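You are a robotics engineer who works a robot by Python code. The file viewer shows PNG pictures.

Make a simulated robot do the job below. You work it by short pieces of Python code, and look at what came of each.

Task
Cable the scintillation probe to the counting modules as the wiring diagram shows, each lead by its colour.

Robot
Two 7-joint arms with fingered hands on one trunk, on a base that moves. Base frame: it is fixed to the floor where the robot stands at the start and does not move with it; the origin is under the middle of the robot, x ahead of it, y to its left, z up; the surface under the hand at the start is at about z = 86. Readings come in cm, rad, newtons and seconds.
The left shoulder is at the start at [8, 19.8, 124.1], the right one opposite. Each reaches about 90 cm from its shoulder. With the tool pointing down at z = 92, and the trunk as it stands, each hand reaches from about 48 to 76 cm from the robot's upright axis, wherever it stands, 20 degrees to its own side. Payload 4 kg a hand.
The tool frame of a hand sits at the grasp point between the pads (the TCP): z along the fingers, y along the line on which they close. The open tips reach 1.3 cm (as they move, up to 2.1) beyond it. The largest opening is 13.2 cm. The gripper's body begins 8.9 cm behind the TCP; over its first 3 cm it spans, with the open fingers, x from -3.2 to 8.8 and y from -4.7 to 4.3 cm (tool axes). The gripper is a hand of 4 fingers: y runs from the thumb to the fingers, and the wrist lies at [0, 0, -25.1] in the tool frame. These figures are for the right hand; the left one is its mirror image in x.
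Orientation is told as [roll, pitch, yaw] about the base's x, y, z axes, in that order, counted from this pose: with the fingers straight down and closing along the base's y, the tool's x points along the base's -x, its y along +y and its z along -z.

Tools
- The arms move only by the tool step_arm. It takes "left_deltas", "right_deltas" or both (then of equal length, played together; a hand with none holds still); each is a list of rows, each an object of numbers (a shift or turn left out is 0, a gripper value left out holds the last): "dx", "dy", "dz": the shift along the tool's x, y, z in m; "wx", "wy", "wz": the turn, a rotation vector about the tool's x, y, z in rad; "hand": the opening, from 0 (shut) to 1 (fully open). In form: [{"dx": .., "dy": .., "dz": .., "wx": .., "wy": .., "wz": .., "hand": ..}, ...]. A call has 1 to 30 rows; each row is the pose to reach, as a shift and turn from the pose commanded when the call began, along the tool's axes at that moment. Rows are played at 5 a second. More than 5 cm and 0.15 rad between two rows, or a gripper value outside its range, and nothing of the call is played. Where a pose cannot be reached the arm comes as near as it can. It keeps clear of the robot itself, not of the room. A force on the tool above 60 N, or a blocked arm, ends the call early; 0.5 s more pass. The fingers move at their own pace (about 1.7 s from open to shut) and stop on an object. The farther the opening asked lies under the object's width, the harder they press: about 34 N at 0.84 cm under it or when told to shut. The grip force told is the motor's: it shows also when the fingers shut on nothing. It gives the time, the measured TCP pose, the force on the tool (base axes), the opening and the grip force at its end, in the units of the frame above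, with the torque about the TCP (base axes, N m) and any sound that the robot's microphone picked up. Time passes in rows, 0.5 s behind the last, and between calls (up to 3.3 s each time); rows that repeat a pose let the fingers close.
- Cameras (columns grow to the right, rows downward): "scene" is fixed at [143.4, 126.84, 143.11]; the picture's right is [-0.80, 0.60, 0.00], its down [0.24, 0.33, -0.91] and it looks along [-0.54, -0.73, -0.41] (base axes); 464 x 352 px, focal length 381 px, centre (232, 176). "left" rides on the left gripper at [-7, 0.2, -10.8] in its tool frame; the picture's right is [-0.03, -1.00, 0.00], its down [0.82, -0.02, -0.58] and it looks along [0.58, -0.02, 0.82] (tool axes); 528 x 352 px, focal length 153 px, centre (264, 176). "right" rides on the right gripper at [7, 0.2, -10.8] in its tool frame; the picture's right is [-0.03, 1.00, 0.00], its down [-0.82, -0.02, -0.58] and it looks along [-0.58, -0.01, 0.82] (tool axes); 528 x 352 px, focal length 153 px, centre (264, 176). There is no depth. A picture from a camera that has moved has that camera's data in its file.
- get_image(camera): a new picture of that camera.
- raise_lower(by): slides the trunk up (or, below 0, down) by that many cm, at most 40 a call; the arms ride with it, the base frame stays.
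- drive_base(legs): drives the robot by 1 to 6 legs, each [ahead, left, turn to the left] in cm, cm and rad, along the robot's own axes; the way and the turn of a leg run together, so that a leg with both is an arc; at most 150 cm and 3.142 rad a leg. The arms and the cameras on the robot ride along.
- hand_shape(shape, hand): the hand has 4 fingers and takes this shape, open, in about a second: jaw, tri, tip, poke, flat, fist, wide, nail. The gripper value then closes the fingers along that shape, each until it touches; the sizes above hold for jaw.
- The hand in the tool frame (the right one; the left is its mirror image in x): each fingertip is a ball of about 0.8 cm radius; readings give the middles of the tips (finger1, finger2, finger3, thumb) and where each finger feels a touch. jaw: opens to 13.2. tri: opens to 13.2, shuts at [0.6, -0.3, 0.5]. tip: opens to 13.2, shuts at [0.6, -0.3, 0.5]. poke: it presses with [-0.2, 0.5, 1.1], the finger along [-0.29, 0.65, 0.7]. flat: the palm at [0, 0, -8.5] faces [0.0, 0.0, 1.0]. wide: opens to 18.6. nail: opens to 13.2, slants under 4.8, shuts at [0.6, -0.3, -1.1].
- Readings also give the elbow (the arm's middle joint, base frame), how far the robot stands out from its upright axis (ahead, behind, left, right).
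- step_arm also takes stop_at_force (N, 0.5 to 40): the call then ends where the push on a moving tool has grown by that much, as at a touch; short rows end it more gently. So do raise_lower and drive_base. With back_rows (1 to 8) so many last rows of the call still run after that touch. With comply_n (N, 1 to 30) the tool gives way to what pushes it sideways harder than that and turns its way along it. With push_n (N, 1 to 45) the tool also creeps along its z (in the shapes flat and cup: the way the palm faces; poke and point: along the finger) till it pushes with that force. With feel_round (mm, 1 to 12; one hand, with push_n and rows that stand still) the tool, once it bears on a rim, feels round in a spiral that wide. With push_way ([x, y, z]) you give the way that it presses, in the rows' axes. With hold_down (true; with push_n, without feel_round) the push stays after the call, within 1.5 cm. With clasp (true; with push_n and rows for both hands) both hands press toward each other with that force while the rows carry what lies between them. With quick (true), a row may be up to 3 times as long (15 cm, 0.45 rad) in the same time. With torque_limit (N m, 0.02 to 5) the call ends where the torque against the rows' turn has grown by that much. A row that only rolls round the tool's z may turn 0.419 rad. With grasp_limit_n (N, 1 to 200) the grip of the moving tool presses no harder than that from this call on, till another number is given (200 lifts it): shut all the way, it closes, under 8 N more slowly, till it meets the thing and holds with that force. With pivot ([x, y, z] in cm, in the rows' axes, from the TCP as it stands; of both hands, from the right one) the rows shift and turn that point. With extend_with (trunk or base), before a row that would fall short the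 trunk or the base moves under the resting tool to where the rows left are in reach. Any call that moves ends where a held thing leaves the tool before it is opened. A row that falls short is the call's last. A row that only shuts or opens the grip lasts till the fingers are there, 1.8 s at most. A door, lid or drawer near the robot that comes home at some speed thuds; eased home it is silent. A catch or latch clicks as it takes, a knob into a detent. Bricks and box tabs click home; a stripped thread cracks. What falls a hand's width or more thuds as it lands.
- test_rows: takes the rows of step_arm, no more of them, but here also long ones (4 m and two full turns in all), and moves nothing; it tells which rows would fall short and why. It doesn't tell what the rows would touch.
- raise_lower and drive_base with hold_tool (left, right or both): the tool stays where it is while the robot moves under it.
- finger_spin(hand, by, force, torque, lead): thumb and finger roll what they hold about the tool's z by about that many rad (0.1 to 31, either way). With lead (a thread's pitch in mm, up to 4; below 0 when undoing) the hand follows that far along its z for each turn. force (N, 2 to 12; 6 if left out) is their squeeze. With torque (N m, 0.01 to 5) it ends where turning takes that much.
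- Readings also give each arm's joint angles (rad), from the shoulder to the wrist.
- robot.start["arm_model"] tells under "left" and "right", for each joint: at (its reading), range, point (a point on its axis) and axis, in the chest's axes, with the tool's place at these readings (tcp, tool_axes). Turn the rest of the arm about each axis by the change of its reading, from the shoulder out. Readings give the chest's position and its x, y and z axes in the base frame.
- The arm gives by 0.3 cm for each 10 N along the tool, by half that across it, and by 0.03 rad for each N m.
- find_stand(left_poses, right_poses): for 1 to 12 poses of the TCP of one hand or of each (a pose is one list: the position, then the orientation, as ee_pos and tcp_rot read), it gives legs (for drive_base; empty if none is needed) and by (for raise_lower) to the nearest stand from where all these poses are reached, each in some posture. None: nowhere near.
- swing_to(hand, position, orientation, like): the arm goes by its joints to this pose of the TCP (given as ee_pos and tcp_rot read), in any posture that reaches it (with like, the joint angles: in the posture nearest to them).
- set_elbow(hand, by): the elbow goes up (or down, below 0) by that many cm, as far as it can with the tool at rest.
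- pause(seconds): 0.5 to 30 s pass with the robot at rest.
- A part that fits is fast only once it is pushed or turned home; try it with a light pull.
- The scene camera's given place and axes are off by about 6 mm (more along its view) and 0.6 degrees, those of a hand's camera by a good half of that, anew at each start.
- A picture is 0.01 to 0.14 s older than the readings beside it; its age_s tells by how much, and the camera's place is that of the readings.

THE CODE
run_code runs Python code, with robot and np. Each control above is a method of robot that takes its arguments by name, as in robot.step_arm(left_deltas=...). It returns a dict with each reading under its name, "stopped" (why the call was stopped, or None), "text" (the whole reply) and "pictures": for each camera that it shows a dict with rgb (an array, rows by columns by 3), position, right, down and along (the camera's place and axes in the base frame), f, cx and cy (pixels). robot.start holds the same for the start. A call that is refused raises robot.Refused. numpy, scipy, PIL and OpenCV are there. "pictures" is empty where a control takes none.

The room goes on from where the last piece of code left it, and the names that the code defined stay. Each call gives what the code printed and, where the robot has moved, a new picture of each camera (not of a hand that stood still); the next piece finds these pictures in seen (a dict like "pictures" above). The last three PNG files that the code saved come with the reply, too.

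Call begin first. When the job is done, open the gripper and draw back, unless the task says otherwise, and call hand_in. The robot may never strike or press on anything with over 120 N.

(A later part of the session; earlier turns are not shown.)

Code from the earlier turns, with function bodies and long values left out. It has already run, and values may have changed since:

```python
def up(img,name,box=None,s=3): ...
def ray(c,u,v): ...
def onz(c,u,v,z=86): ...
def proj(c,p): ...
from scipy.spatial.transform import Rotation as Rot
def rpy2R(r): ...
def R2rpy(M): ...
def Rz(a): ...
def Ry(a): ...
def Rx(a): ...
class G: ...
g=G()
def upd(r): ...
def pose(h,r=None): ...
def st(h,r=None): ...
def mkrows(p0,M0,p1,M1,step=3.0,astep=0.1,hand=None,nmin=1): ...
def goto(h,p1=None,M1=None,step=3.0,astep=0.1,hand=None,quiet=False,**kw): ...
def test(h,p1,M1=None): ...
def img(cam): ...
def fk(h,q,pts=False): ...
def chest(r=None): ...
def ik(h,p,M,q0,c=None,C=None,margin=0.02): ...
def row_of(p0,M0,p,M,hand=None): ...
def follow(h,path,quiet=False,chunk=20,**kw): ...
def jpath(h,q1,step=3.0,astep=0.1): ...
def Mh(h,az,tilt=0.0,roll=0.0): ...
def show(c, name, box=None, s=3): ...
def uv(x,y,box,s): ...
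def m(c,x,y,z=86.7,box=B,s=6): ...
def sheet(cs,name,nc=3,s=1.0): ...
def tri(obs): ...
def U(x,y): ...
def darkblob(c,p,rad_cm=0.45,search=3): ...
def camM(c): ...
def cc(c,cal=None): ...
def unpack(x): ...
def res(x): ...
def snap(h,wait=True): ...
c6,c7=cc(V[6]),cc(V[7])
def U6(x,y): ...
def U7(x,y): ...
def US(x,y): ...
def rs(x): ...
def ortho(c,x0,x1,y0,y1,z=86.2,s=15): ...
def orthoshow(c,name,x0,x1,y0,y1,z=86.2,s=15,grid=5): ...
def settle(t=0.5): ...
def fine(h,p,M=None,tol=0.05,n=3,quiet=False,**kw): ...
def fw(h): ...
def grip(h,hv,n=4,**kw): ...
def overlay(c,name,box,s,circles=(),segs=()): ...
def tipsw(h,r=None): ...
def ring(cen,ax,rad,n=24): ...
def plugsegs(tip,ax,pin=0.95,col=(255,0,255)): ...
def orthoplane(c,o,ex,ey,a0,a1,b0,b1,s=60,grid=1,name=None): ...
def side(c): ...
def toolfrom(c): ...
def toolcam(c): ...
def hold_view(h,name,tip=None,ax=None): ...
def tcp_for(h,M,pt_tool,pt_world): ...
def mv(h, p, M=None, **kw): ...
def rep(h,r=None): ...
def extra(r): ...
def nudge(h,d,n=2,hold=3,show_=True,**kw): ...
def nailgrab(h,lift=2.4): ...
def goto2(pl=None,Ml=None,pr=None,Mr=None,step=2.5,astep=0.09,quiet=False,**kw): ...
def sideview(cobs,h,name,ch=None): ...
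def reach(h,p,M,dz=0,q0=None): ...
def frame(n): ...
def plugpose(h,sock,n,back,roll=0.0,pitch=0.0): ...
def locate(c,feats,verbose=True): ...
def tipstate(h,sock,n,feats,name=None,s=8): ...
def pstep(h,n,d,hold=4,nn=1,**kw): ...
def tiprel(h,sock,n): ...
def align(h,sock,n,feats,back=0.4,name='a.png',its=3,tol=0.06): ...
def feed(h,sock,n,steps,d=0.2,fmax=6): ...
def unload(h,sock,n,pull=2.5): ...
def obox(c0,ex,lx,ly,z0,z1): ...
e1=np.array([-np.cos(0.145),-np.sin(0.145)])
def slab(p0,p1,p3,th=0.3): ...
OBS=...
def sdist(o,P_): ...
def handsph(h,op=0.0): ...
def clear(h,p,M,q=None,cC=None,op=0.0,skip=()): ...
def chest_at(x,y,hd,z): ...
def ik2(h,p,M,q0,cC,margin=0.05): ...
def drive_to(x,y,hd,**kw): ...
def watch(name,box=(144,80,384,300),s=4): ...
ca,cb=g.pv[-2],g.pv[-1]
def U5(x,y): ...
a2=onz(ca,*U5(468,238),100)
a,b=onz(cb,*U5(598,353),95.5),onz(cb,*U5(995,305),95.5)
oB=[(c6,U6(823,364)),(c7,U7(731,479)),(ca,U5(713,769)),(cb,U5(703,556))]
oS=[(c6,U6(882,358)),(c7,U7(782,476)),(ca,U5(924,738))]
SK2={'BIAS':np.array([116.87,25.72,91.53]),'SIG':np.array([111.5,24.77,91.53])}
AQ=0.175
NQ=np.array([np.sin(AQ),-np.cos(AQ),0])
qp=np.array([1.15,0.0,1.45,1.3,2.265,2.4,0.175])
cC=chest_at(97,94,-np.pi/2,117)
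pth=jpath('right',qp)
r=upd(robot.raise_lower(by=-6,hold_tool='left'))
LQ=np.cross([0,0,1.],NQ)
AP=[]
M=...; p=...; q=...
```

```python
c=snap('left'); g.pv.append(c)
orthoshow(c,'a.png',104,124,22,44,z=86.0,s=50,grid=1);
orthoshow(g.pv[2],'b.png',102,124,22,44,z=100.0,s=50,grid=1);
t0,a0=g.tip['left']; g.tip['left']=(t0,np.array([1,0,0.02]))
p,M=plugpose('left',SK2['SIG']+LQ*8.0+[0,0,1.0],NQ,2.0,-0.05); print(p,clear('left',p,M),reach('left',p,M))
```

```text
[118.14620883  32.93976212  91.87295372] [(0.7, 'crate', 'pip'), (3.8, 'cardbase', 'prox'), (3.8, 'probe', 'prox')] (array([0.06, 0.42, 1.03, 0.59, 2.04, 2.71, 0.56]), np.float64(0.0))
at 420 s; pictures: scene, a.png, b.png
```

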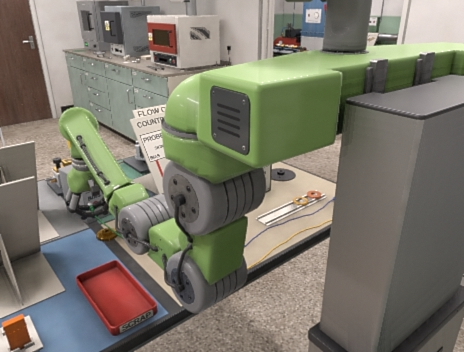

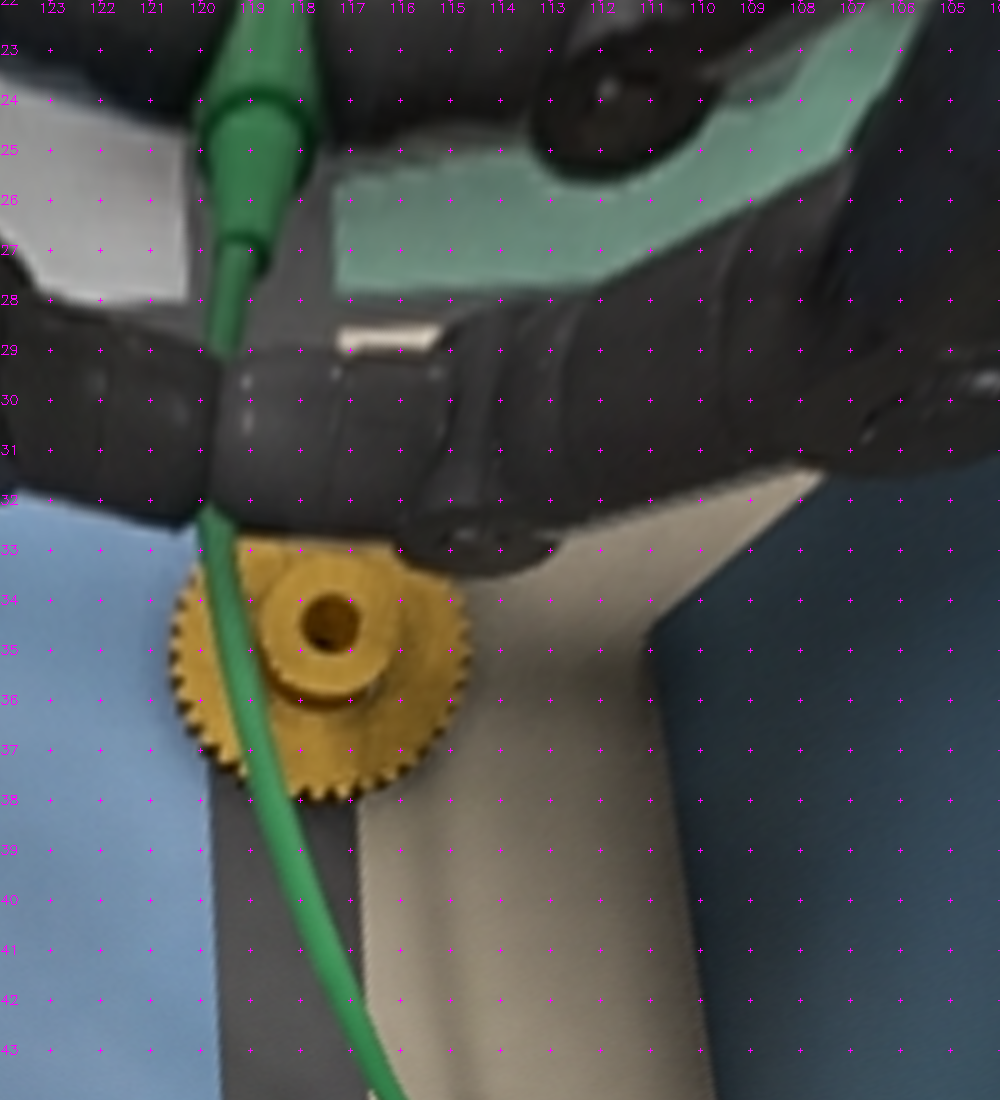

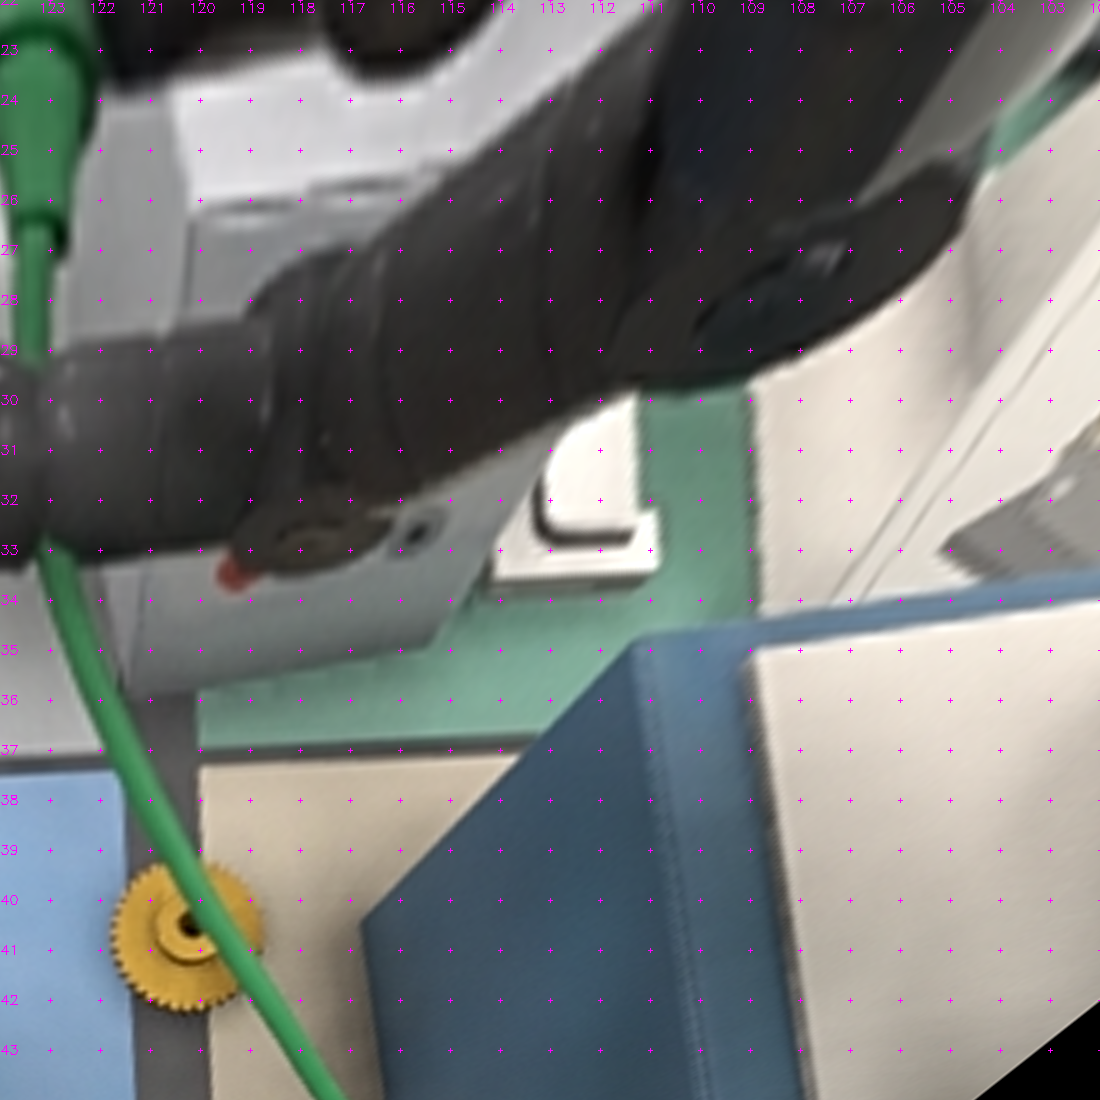

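```python
OBS['crate']=obox((108.9,49.45),e1,45,15.0,86,100)
p,M=plugpose('left',SK2['SIG']+LQ*9.5+[0,0,1.0],NQ,2.0,-0.05)
r=goto('left',p,M,step=0.7,astep=0.05,stop_at_force=5)
p,M=plugpose('left',SK2['SIG']+LQ*7.4+[0,0,0.5],NQ,0.9,-0.1); settle()
r=goto('left',p,M,step=0.5,astep=0.05,stop_at_force=4)
e=tipstate('left',SK2['SIG'],NQ,SK2,'a.png'); g.pv.append(snap('left',False))
for i in range(8):
    r,f=pstep('left',NQ,[0.2,0,0],hold=3); print(tiprel('left',SK2['SIG'],NQ).round(2),f.round(1),extra(r))
    if f[0]<-1.3: break
e=tipstate('left',SK2['SIG'],NQ,SK2,'b.png'); g.pv.append(snap('left',False)); rep('left')
```

```text
left t 421.3 p [119.52, 33.22, 91.97] rot [0.047, 0.021, 1.746] F [0.0, 0.5, -0.4] T [-0.01, 0.03, -0.03] gap 0.01 gf 16.2 stop None
  err [-0.1   0.02  0.1 ] 0.003 q [0.08, 0.375, 1.1, 0.546, 2.091, 2.644, 0.585]
left t 423.3 p [117.79, 31.58, 91.24] rot [0.1, 0.019, 1.754] F [1.3, -0.3, -0.3] T [-0.01, 0.01, 0.01] gap 0.01 gf 16.1 stop None
  err [ 0.08 -0.17 -0.14] 0.006 q [0.068, 0.436, 0.99, 0.571, 2.206, 2.571, 0.686]
 feats [('BIAS', [0.1, -0.1])] corr [-0.06   0.161 -0.026 -0.002 -0.001  0.   ]
 tip fwd/left/up: vision [-0.79  7.36  0.51] readings [-0.73  7.48  0.37] axis [1.    0.007 0.002]
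[-0.83  7.4   0.39] [-0.4 -0.4  0. ] []
[-0.49  7.43  0.38] [ 0.  -0.3  0.1] []
[-0.34  7.32  0.39] [-0.  -0.3  0.2] []
[-0.12  7.46  0.38] [-0.3 -0.2 -0. ] []
[0.08 7.34 0.44] [-0.1 -0.1 -0.3] []
[0.19 7.45 0.25] [-4.4 -0.2 -0.5] []
 feats [('BIAS', [0.1, 0.0])] corr [-0.097 -0.03  -0.003  0.001 -0.002  0.   ]
 tip fwd/left/up: vision [0.21 7.35 0.5 ] readings [0.19 7.45 0.25] axis [ 1.     0.006 -0.001]
left t 429.7 [117.92, 30.67, 91.12] [0.101, 0.021, 1.754] F [-0.57, 4.72, -0.86] T [0.0, -0.02, 0.01] gap 0.01 gf 16.2 
   tips [[-1.81, 0.37, -1.25], [1.85, 1.0, -1.18], [1.77, -1.07, -1.18], [-1.91, -0.48, -1.24]] [None, [2.0, 0.49, -0.79], [1.75, -0.58, -0.94], None] []
at 430 s; pictures: scene, left, a.png, b.png
```

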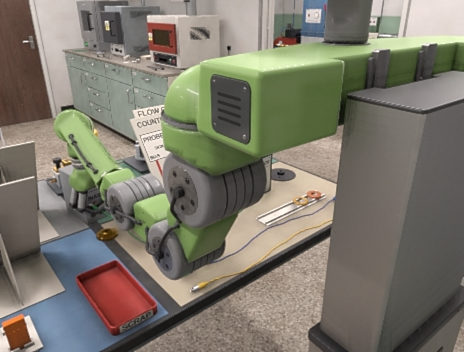

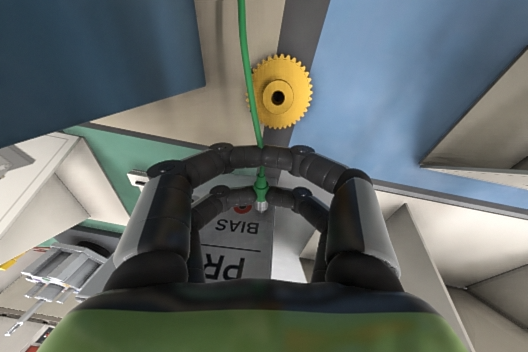

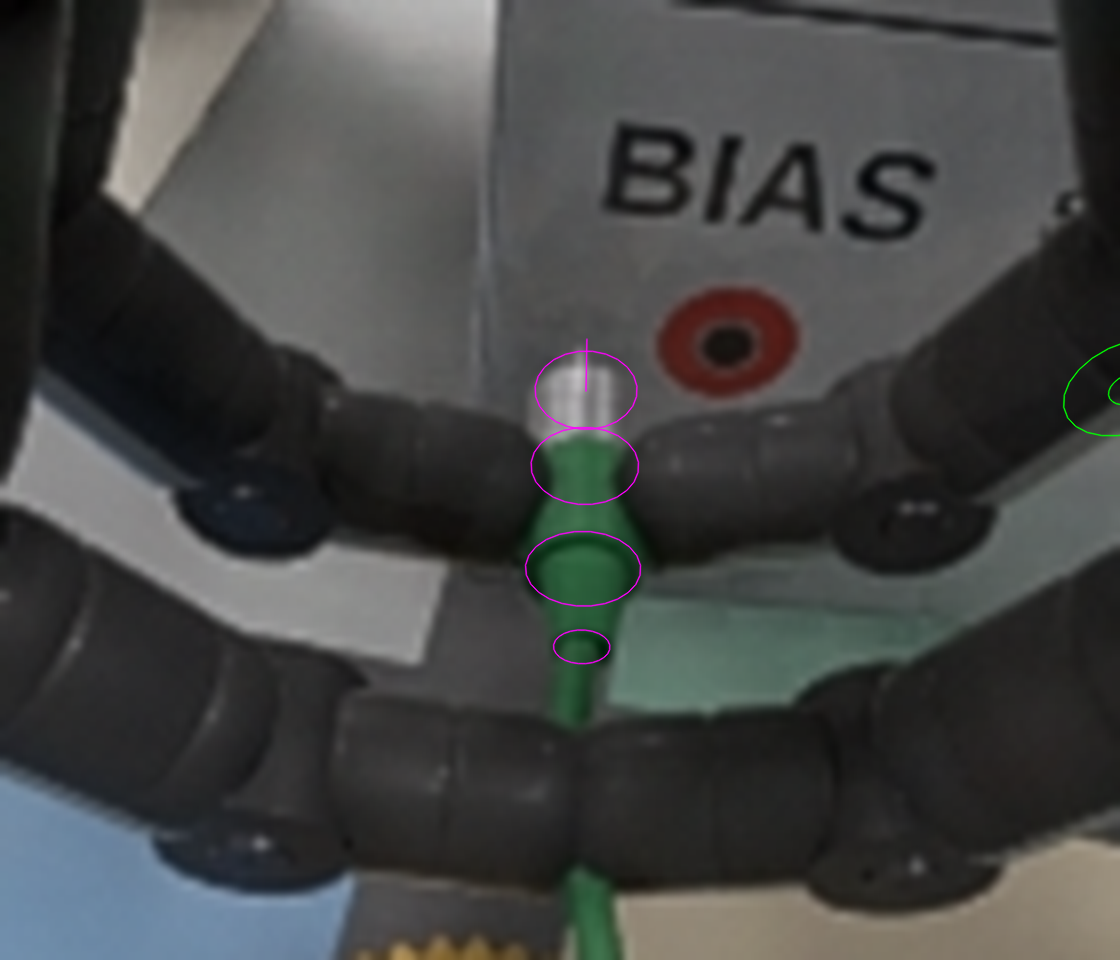

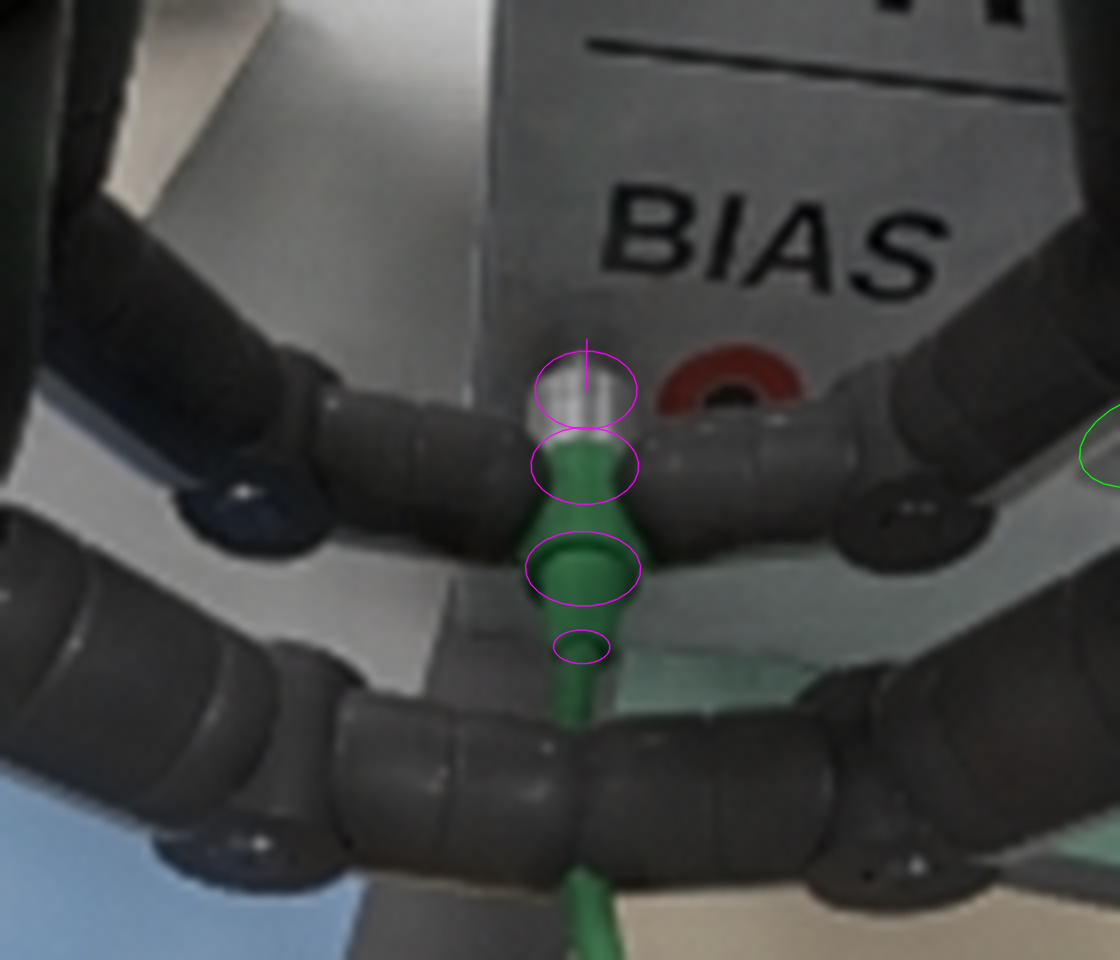

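```python
g.tip['left']=(np.array([4.8,-0.05,-0.53]),np.array([1,0,0.02]))
r,f=pstep('left',NQ,[-0.7,0,0],hold=3,nn=3); print(tiprel('left',SK2['SIG'],NQ).round(2),f.round(1))
for lat,roll in [(5.4,0.25),(3.4,0.4),(1.5,0.5),(0,0.5)]:
    p,M=plugpose('left',SK2['SIG']+LQ*lat,NQ,0.65,-roll); print(clear('left',p,M))
    r=goto('left',p,M,step=0.35,astep=0.03,stop_at_force=3.5,quiet=True)
    r,f=pstep('left',NQ,[0,0,0],hold=4); print(lat,tiprel('left',SK2['SIG'],NQ).round(2),f.round(1),r['left_wrist_torque'],r['left_joint angles'],r.get('left_touch'),extra(r))
    g.pv.append(snap('left',False))
    if np.linalg.norm(f)>2.5 or abs(tiprel('left',SK2['SIG'],NQ)[1]-lat)>0.5: break
e=tipstate('left',SK2['SIG'],NQ,SK2,'b.png')
```

```text
[-0.5   7.46  0.47] [0.4 0.3 0. ]
[(1.2, 'crate', 'pip'), (2.3, 'probe', 'palm'), (3.1, 'gear', 'dip')]
5.4 [-0.71  5.38 -0.02] [ 0.3 -0.1 -0.1] [-0.03, -0.01, -0.01] [0.098, 0.461, 0.89, 0.649, 2.389, 2.548, 0.733] [None, [2.03, 0.47, -0.83], [1.73, -0.53, -0.9], None] []
[(1.1, 'crate', 'prox'), (2.1, 'probe', 'palm'), (2.6, 'gear', 'dip')]
3.4 [-0.66  3.39  0.  ] [ 0.1 -0.1 -0.1] [0.02, -0.03, 0.01] [0.124, 0.457, 0.812, 0.742, 2.585, 2.503, 0.805] [None, [2.0, 0.52, -0.76], [1.79, -0.61, -0.91], None] []
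[(1.0, 'crate', 'prox'), (1.9, 'probe', 'palm'), (2.4, 'gear', 'dip')]
1.5 [-0.47  1.48 -0.09] [0.2 0.1 0. ] [0.0, -0.03, 0.0] [0.131, 0.463, 0.749, 0.791, 2.726, 2.45, 0.878] [None, [2.05, 0.49, -0.74], [1.86, -0.61, -0.87], None] []
[(1.0, 'crate', 'palm'), (1.9, 'probe', 'palm'), (2.3, 'cardbase', 'prox')]
0 [-0.88  0.22 -0.02] [ 0.1  0.7 -0.3] [0.01, 0.02, 0.01] [0.106, 0.457, 0.747, 0.806, 2.73, 2.443, 0.909] [None, [2.03, 0.5, -0.82], [1.87, -0.59, -0.91], None] []
 feats [('SIG', [0.0, -0.1])] corr [-0.029  0.074 -0.016 -0.001 -0.001  0.   ]
 tip fwd/left/up: vision [-0.69  0.1   0.11] readings [-0.88  0.22 -0.02] axis [1.    0.001 0.003]
at 443 s; pictures: scene, left, b.png
```

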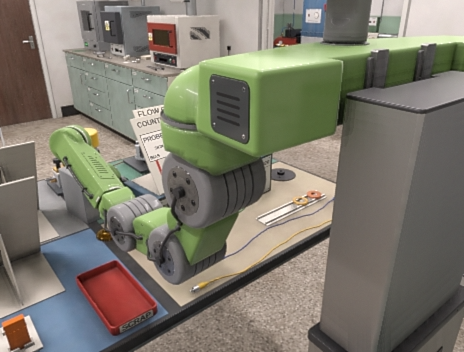

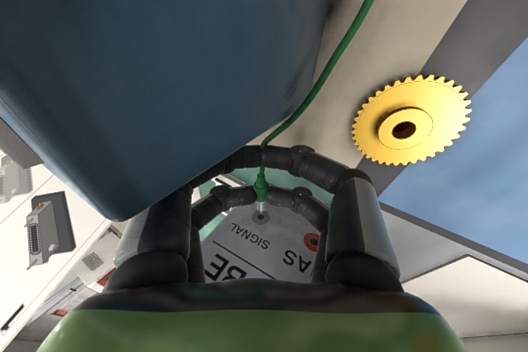

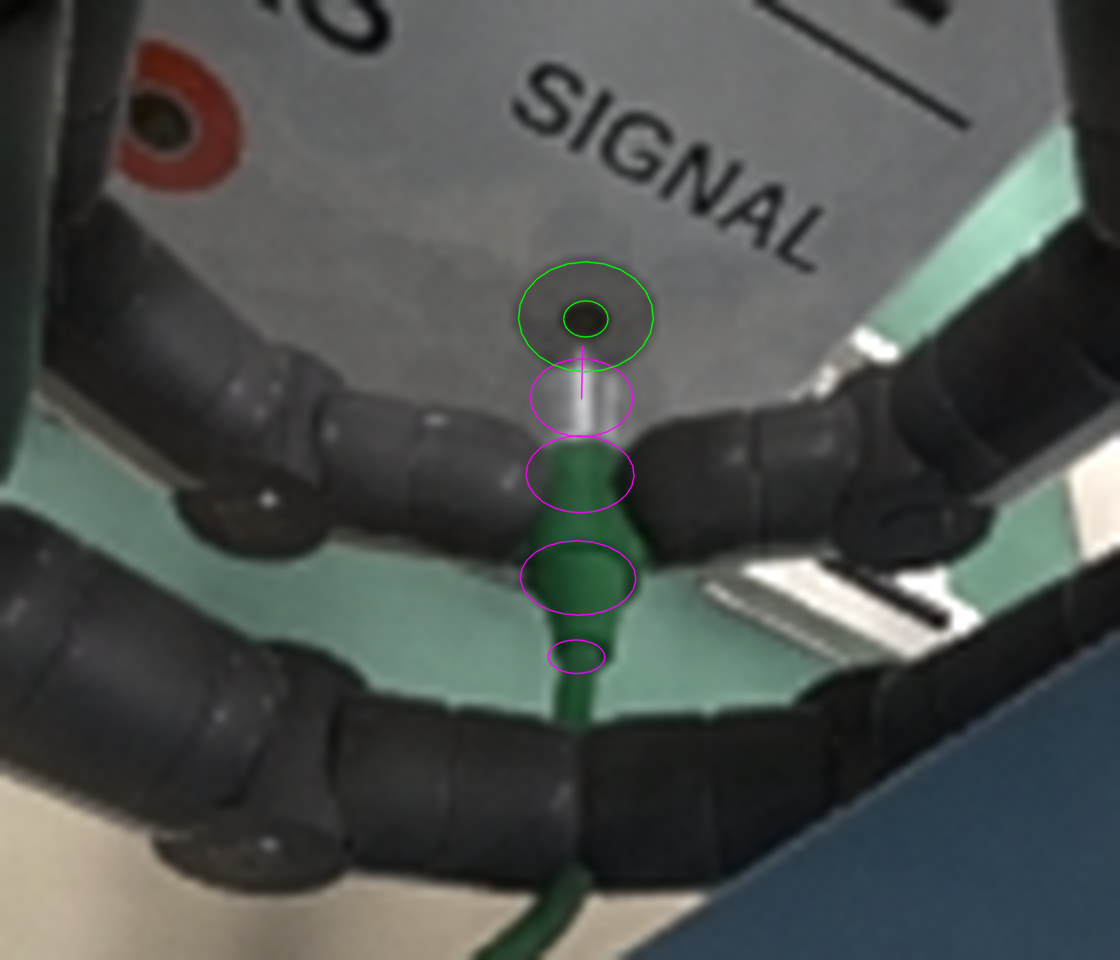

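```python
for k in SK2:
    o=[]
    for c_ in g.pv[3:]+[c6,c7]:
        q=darkblob(c_,SK2[k],search=3)
        if q is not None and np.linalg.norm(q-proj(c_,SK2[k]))<2.5: o.append((c_,q))
    X_,e=tri(o); print(k,len(o),X_.round(2),[float(a) for a in e],np.mean([onz(c_,*q,91.53) for c_,q in o],0).round(2))
g.tip['left']=(np.array([4.8,-0.02,-0.53]),np.array([1,0,0.02]))
e=align('left',SK2['SIG'],NQ,SK2,back=0.35)
feed('left',SK2['SIG'],NQ,6,0.2,4)
e=tipstate('left',SK2['SIG'],NQ,SK2,'b.png'); rep('left')
```

```text
BIAS 10 [116.86  25.78  91.45] [0.5, 0.9, 0.4, 1.3, 1.8, 1.1, 0.7, 0.3, 0.5, 0.2] [116.86  25.9   91.53]
SIG 4 [111.49  24.67  91.4 ] [0.6, 0.7, 0.2, 0.3] [111.54  24.93  91.53]
 feats [('SIG', [0.0, -0.1])] corr [-0.026  0.079 -0.016 -0.001 -0.001  0.   ]
 tip fwd/left/up: vision [-0.69  0.07  0.12] readings [-0.88  0.2  -0.01] axis [1.    0.001 0.002]
 feats [('SIG', [0.1, -0.0])] corr [-0.194  0.01  -0.004 -0.    -0.002  0.   ]
 tip fwd/left/up: vision [-0.3  -0.13 -0.06] readings [-0.56  0.15 -0.07] axis [1.    0.001 0.002]
 feats [('SIG', [0.1, -0.0])] corr [-0.073  0.061 -0.014 -0.001 -0.001  0.   ]
 tip fwd/left/up: vision [-0.36  0.03  0.1 ] readings [-0.52  0.22 -0.04] axis [ 1. -0.  0.]
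 feats [('SIG', [0.0, -0.1])] corr [-0.046  0.121 -0.019 -0.002 -0.001  0.   ]
 tip fwd/left/up: vision [-0.38  0.04  0.07] readings [-0.38  0.11 -0.02] axis [1.    0.002 0.   ]
0 tip [-0.27  0.02 -0.1 ] F [-0.2  0.3 -0.2] gf 15.6 []
1 tip [-0.11  0.15  0.01] F [-0.2  0.2 -0.2] gf 16.1 []
2 tip [ 0.13  0.13 -0.09] F [-0.5  0.1 -0.3] gf 15.9 []
3 tip [ 0.19  0.15 -0.07] F [-1.8 -0.1 -0.5] gf 16.5 []
4 tip [ 0.35  0.08 -0.24] F [-3.7  0.5 -0.4] gf 15.9 []
5 tip [ 0.44  0.07 -0.14] F [-6.1  0.7 -0.2] gf 16.2 []
no features
 tip fwd/left/up: vision [ 0.52  0.05 -0.09] readings [ 0.44  0.07 -0.14] axis [1.    0.004 0.002]
left t 454.9 [110.49, 29.01, 90.85] [0.501, 0.018, 1.758] F [-0.45, 6.64, -0.26] T [-0.03, 0.03, 0.06] gap 0.01 gf 15.9 
   tips [[-1.81, 0.37, -1.25], [1.85, 1.0, -1.18], [1.77, -1.07, -1.18], [-1.91, -0.48, -1.24]] [None, [1.92, 0.44, -0.76], [1.94, -0.66, -0.78], None] []
at 455 s; pictures: scene, left, a.png, b.png
```

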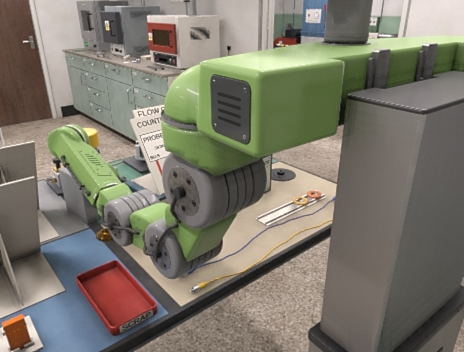

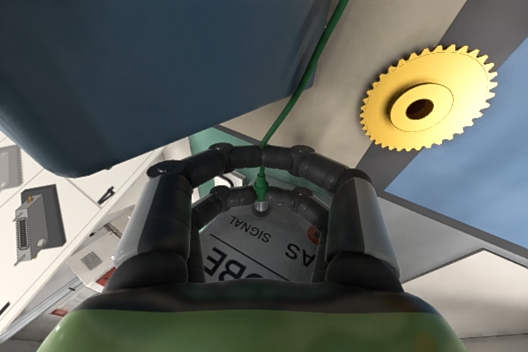

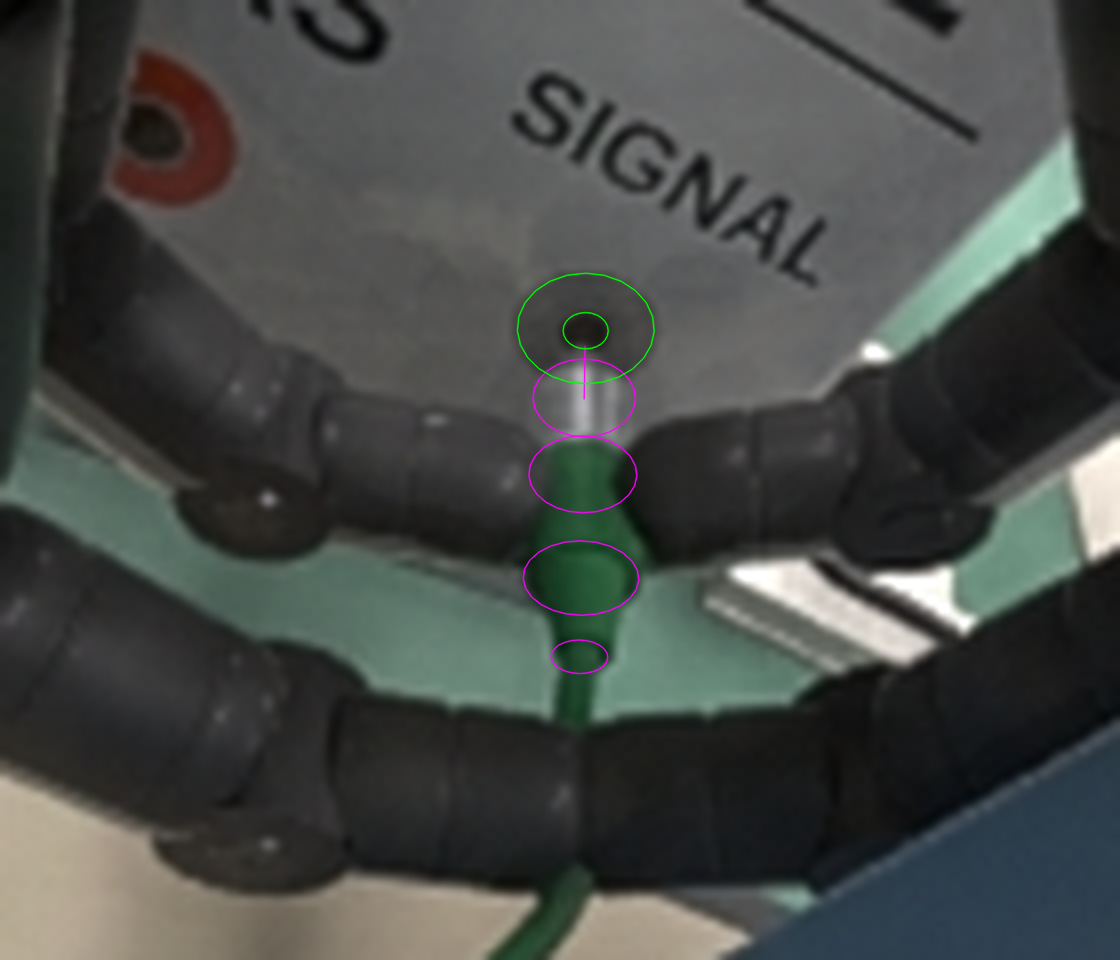

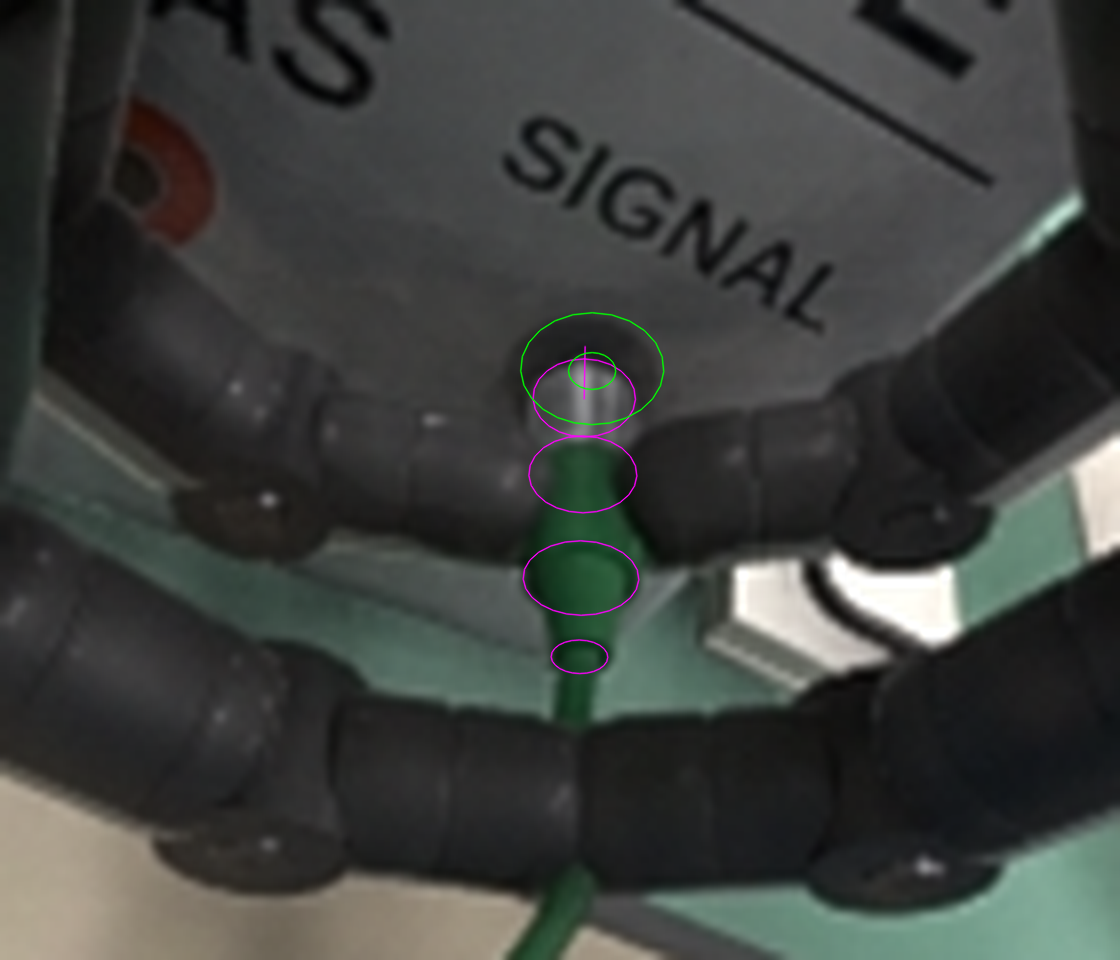

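```python
def home(h,sock,n,depth=0.95,fmax=20,gl=22,maxsteps=12):
    if gl: upd(robot.step_arm(**{h+'_deltas':[{'hand':0.0}]*4},grasp_limit_n=gl)); print('grip',g.last[h+'_grasp_force'],extra(g.last))
    snapped=False; f=np.zeros(3)
    for i in range(maxsteps):
        r,f=pstep(h,n,[0.15,np.clip(f[1]/80,-.04,.04),np.clip(f[2]/80,-.04,.04)]); t=tiprel(h,sock,n)
        print(i,'tip',t.round(2),'F',f.round(1),'gf',r[h+'_grasp_force'],extra(r))
        snapped|=any('snap' in l or 'click' in l for l in extra(r))
        if r['stopped'] or -f[0]>fmax or (snapped and -f[0]>13) or t[0]>depth+0.45: break
    return snapped
s_=home('left',SK2['SIG'],NQ); print(s_)
e=tipstate('left',SK2['SIG'],NQ,SK2,'b.png'); rep('left')
```

```text
grip 22.0 []
0 tip [ 0.6  -0.04 -0.06] F [-8.2  0.7  0.5] gf 22.0 []
1 tip [ 0.71  0.11 -0.1 ] F [-10.8   0.6   0.3] gf 22.1 []
2 tip [ 0.93  0.02 -0.02] F [-10.6   0.6   0.2] gf 22.2 []
3 tip [1.07 0.02 0.05] F [-9.   0.6 -0.7] gf 22.3 ['heard: snap']
4 tip [ 1.11  0.15 -0.15] F [-12.2   0.6  -0.9] gf 22.3 []
5 tip [ 1.14  0.16 -0.17] F [-14.6   0.2  -0.4] gf 22.0 []
True
no features
 tip fwd/left/up: vision [ 1.17 -0.03 -0.23] readings [ 1.14  0.16 -0.17] axis [ 1.     0.004 -0.002]
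left t 462.9 [110.68, 28.33, 90.81] [0.503, 0.019, 1.761] F [-2.43, 14.65, -0.73] T [-0.15, -0.02, 0.11] gap 0.01 gf 22.2 
   tips [[-1.81, 0.37, -1.25], [1.85, 1.0, -1.18], [1.77, -1.07, -1.18], [-1.9, -0.36, -1.21]] [None, [1.78, 0.54, -0.89], [1.85, -0.61, -0.76], None] []
at 463 s; pictures: scene, left, b.png
```

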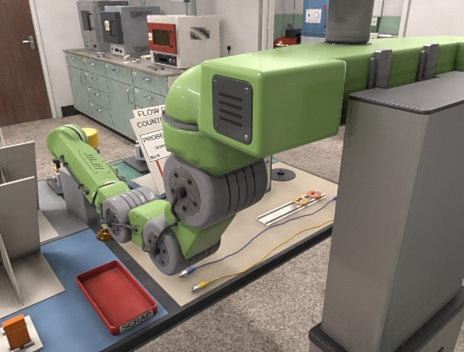

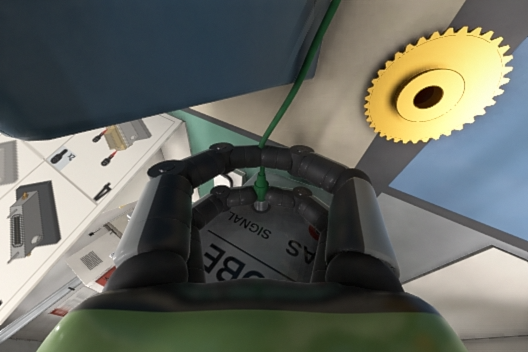

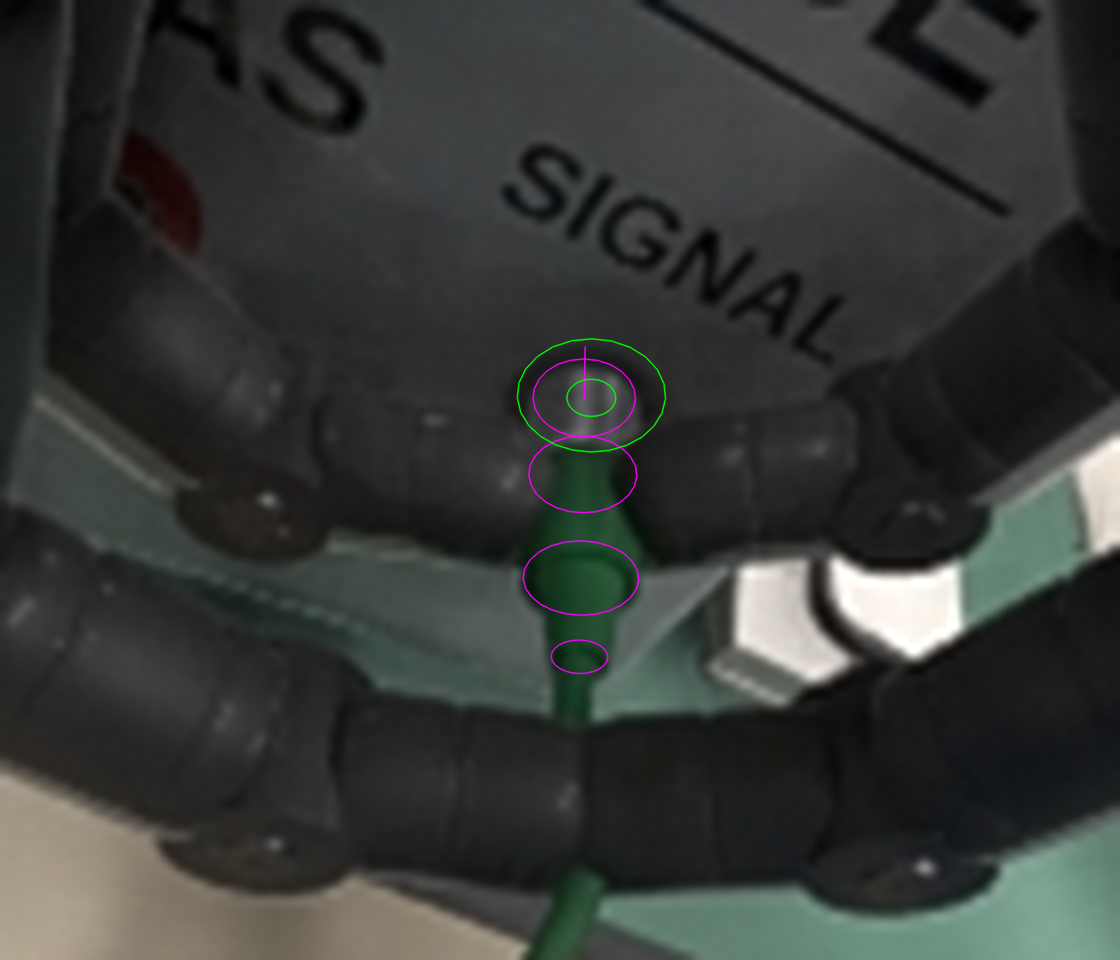

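```python
unload('left',SK2['SIG'],NQ)
r=upd(robot.step_arm(left_deltas=[{'hand':0.22}]*4)); rep('left')
c=snap('left',False); show(c,'a.png',(184,100,344,260),6)
p,M=pose('left'); p1=p-M[:,2]*3-NQ*0.4; print(clear('left',p1,M,op=1.1))
r=goto('left',p1,M,step=0.5,stop_at_force=3)
c=snap('left'); show(c,'b.png',(184,100,344,260),6)
```

```text
unload [ 1.14  0.16 -0.17] [-14.8   0.2  -0.4] []
 unload [ 1.14  0.15 -0.18] [-9.5  0.7 -0.8] []
 unload [ 1.13  0.16 -0.18] [-2.8 -1.1 -0.8] []
 unload [ 1.09  0.17 -0.18] [ 2.2 -0.8 -0.2] []
 rest [ 1.09  0.17 -0.17] [ 2.  -1.3 -0.6] []
left t 469.2 [110.74, 28.28, 90.82] [0.501, 0.017, 1.756] F [-0.07, -0.63, -0.01] T [0.02, -0.01, 0.02] gap 3.05 gf 0.1 
   tips [[-1.78, 2.3, -1.13], [1.78, 2.37, -1.16], [1.87, -2.22, -1.08], [-1.88, -2.33, -1.05]] None []
[(0.8, 'probe', 'palm'), (2.3, 'tube', 'palm'), (2.7, 'crate', 'pip')]
left t 471.1 p [111.89, 29.14, 93.55] rot [0.501, 0.017, 1.756] F [-0.3, -0.4, 0.5] T [0.02, 0.0, 0.01] gap 3.05 gf 0.1 stop None
  err [-0.19  0.16  0.1 ] 0.0 q [0.133, 0.538, 0.747, 0.744, 2.698, 2.494, 0.857]
at 472 s; pictures: scene, left, a.png, b.png
```

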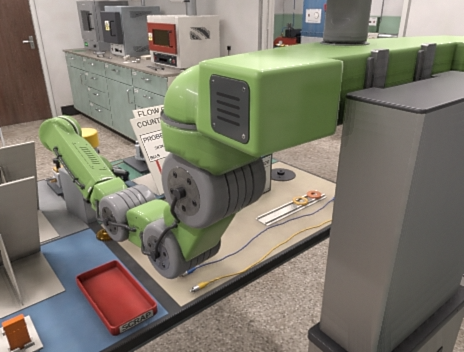

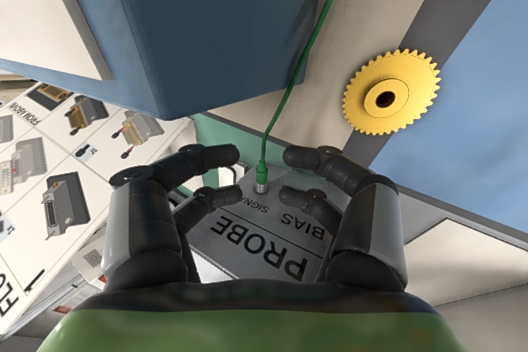

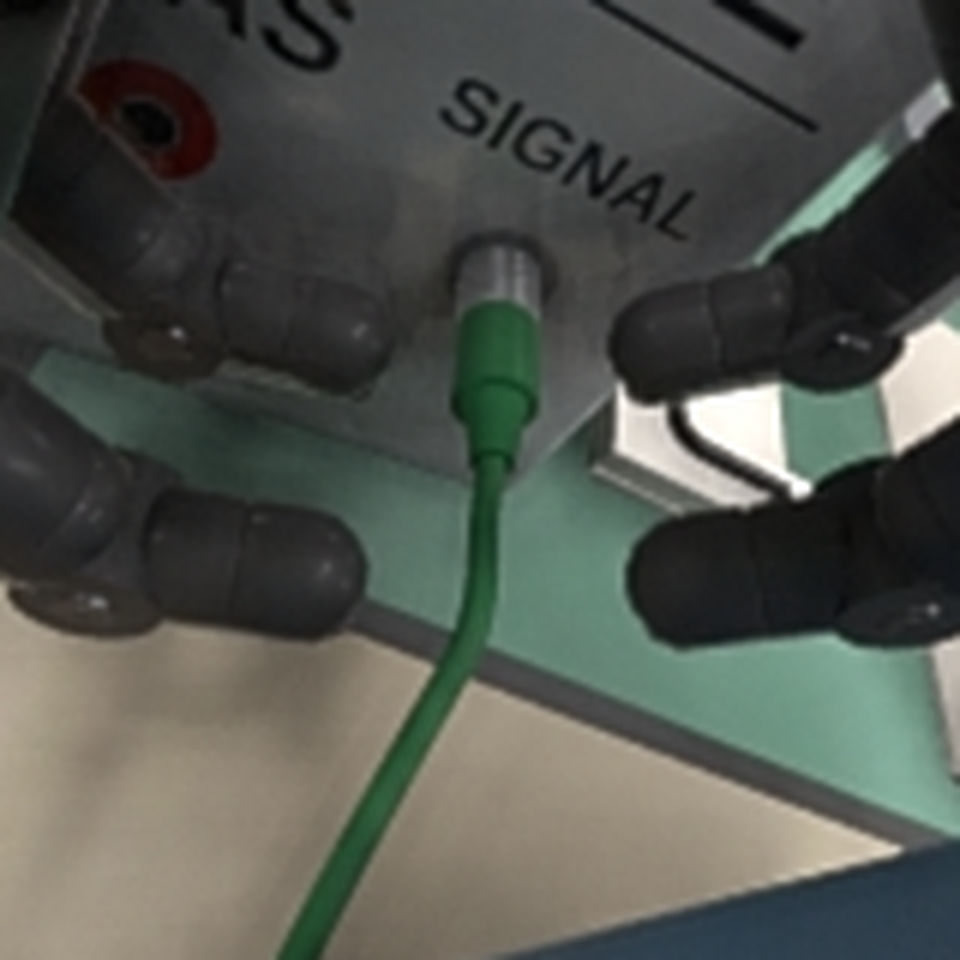

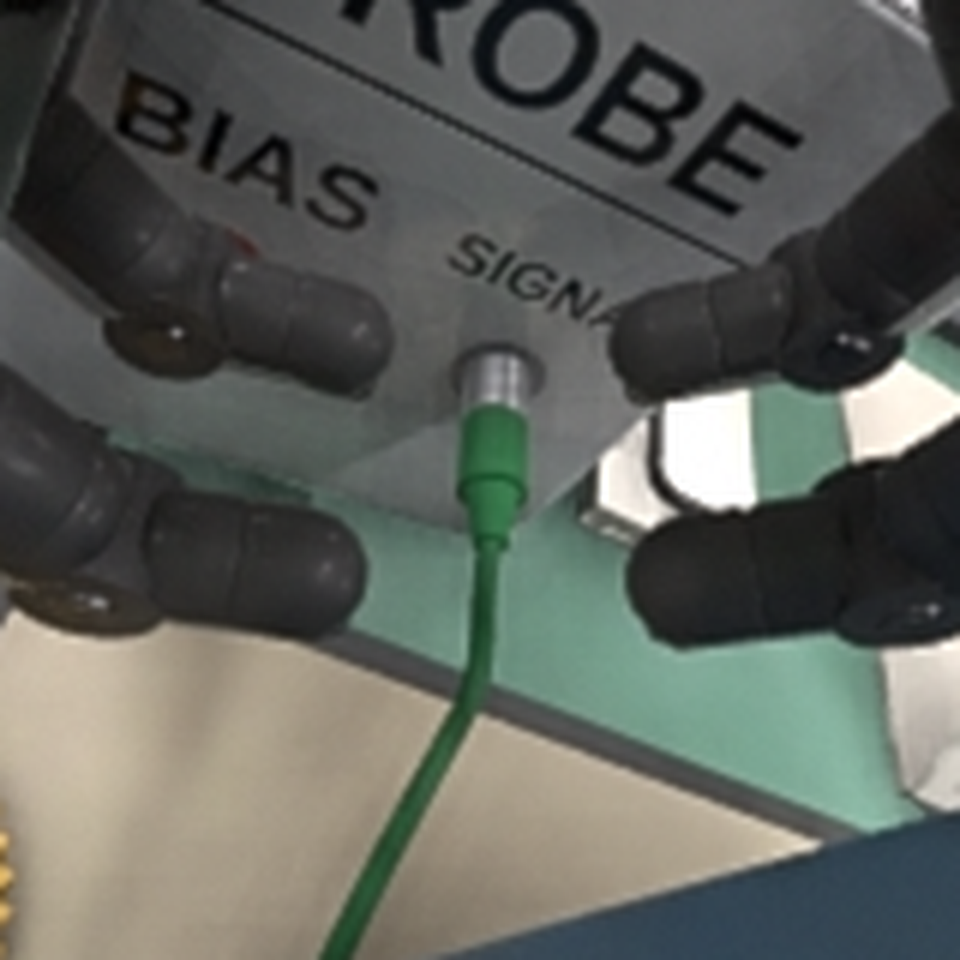

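```python
def checkpath(h,wps,op=0.0):
    p0,M0=pose(h); q=np.array(g.last[h+'_joint angles']); worst=[]
    for p1,M1 in wps:
        p1=np.array(p1,float); w=Rot.from_matrix(M0.T@M1).as_rotvec(); ws=(99,); em=0
        for s in np.linspace(0,1,6)[1:]:
            p=p0+(p1-p0)*s; M=M0@Rot.from_rotvec(w*s).as_matrix(); q,e=ik2(h,p,M,q,chest(),0.0); em=max(em,e)
            ws=min(ws,clear(h,p,M,q,op=op)[0])
        print('  wp',p1.round(1),'ikerr',round(em,2),'clear',ws,'q',q.round(2)); p0,M0=p1,M1
wps=[([116,30.3,95],Mh('left',-1.395,0.02,-0.35)),([120.5,31.5,96],Mh('left',-1.45,0.1,-0.1)),([122,40,98],Mh('left',-1.6,0.3,0))]
checkpath('left',wps,1.1)
for p,M in wps:
    r=goto('left',p,M,step=0.7,astep=0.04,stop_at_force=4)
    if r['stopped']: break
else:
    r=upd(robot.raise_lower(by=8)); print(r['chest position'],extra(r))
    r=drive_to(94,110,-np.pi/2); st('left')
```

```text
wp [116.   30.3  95. ] ikerr 0.0 clear (1.3, 'probe', 'prox') q [0.15 0.54 0.89 0.6  2.45 2.61 0.69]
  wp [120.5  31.5  96. ] ikerr 0.0 clear (2.0, 'probe', 'dip') q [0.12 0.44 1.1  0.54 2.18 2.61 0.55]
  wp [122.  40.  98.] ikerr 0.0 clear (2.8, 'crate', 'pip') q [ 0.15 -0.2   1.57  0.91  2.12  2.62  0.34]
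left t 473.8 p [116.06, 30.37, 95.02] rot [0.346, 0.022, 1.755] F [0.5, 0.8, -0.2] T [0.04, 0.0, 0.03] gap 3.04 gf 0.0 stop None
  err [0.06 0.07 0.02] 0.005 q [0.147, 0.522, 0.909, 0.621, 2.431, 2.632, 0.682]
left t 476.2 p [120.44, 31.62, 95.94] rot [0.103, 0.093, 1.703] F [-0.9, 0.4, 0.3] T [-0.03, 0.01, 0.0] gap 3.04 gf 0.1 stop None
  err [-0.06  0.12 -0.06] 0.007 q [0.12, 0.424, 1.114, 0.536, 2.187, 2.604, 0.56]
left t 480.3 p [122.15, 39.81, 98.05] rot [0.005, 0.303, 1.544] F [0.2, -0.9, 0.7] T [-0.02, -0.01, -0.03] gap 3.04 gf 0.1 stop None
  err [ 0.15 -0.19  0.05] 0.006 q [0.15, -0.204, 1.552, 0.93, 2.133, 2.609, 0.354]
[96.84, 94.19, 129.36] []
base [93.83, 110.4, -1.571] chest [93.99, 110.08, 129.38] []
left t 483.9 p [119.43, 55.79, 106.07] rot [0.005, 0.303, 1.545] F [-0.2, 0.0, -0.3] T [0.0, 0.01, 0.0] gap 3.04 gf 0.0 stop None
at 484 s; pictures: scene, right, left
```

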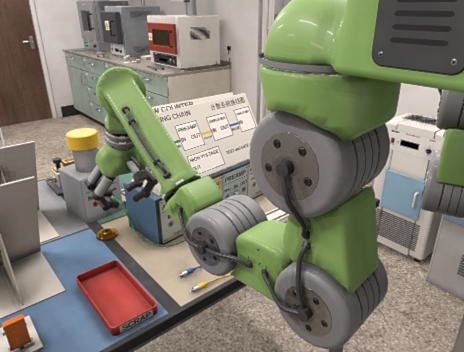

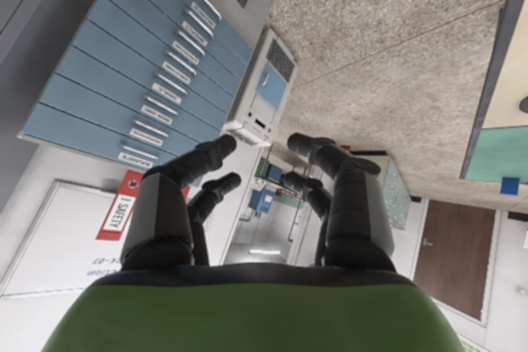

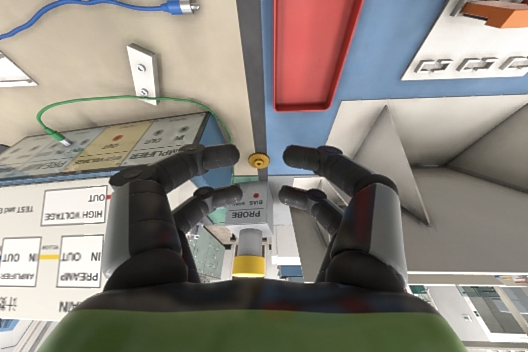

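```python
r=drive_to(86,117,-np.pi/2)
r=goto('left',[108,62,100],Mh('left',-0.8,0.15),quiet=True)
r=goto('left',[106.6,62.8,94],Mh('left',0.0,0.0),hand=0.135)
q,e=ik2('right',[53,62,98],Mh('right',np.pi,0.0),np.array([0.35,0.1,1.4,0.5,1.9,2.8,1.6]),chest(),0.02); print(q,e)
pth=jpath('right',q); print([p.round(0).tolist() for p,M in pth[::4]],min(clear('right',p,M,op=2)[0] for p,M in pth))
r=follow('right',pth)
r=goto('right',[53,62,93],Mh('right',np.pi,0.0),hand=0.6)
cl=snap('left'); cr=snap('right',False)
orthoshow(cl,'a.png',96,116,54,72,z=86.6,s=55,grid=1); orthoshow(cr,'b.png',44,64,52,70,z=86.6,s=55,grid=1);
```

```text
base [86.37, 116.85, -1.571] chest [85.93, 116.74, 129.41] []
left t 490.0 p [106.85, 62.79, 94.0] rot [-0.004, 0.004, 3.141] F [0.1, 0.0, -0.2] T [-0.03, 0.02, 0.02] gap 1.65 gf 0.0 stop None
  err [ 0.25 -0.01  0.  ] 0.006 q [0.016, -0.014, 1.145, 0.857, 2.039, 2.644, 2.019]
[0.27666813 0.12165406 1.21041579 0.66966791 2.01457909 2.67015436
 1.74295908] 1.3130213828227414e-05
[[20.0, 84.0, 118.0], [25.0, 75.0, 113.0], [33.0, 68.0, 107.0], [43.0, 63.0, 102.0], [53.0, 62.0, 98.0]] (12.3, 'table', 'tip')
right t 494.5 p [53.01, 62.02, 97.9] rot [0.001, -0.003, -3.144] F [0.2, -0.6, -0.4] T [-0.02, 0.05, 0.0] gap 4.02 gf 0.0 stop None
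  q [0.286, 0.164, 0.984, 0.922, 1.824, 2.883, 1.541]
right t 495.4 p [53.08, 61.94, 93.03] rot [0.002, 0.005, -3.141] F [-0.3, 0.0, -0.8] T [0.0, 0.02, -0.01] gap 7.72 gf 0.0 stop None
  err [ 0.08 -0.06  0.03] 0.005 q [0.286, 0.169, 0.831, 0.988, 2.061, 2.628, 1.773]
at 496 s; pictures: scene, right, left, a.png, b.png
```

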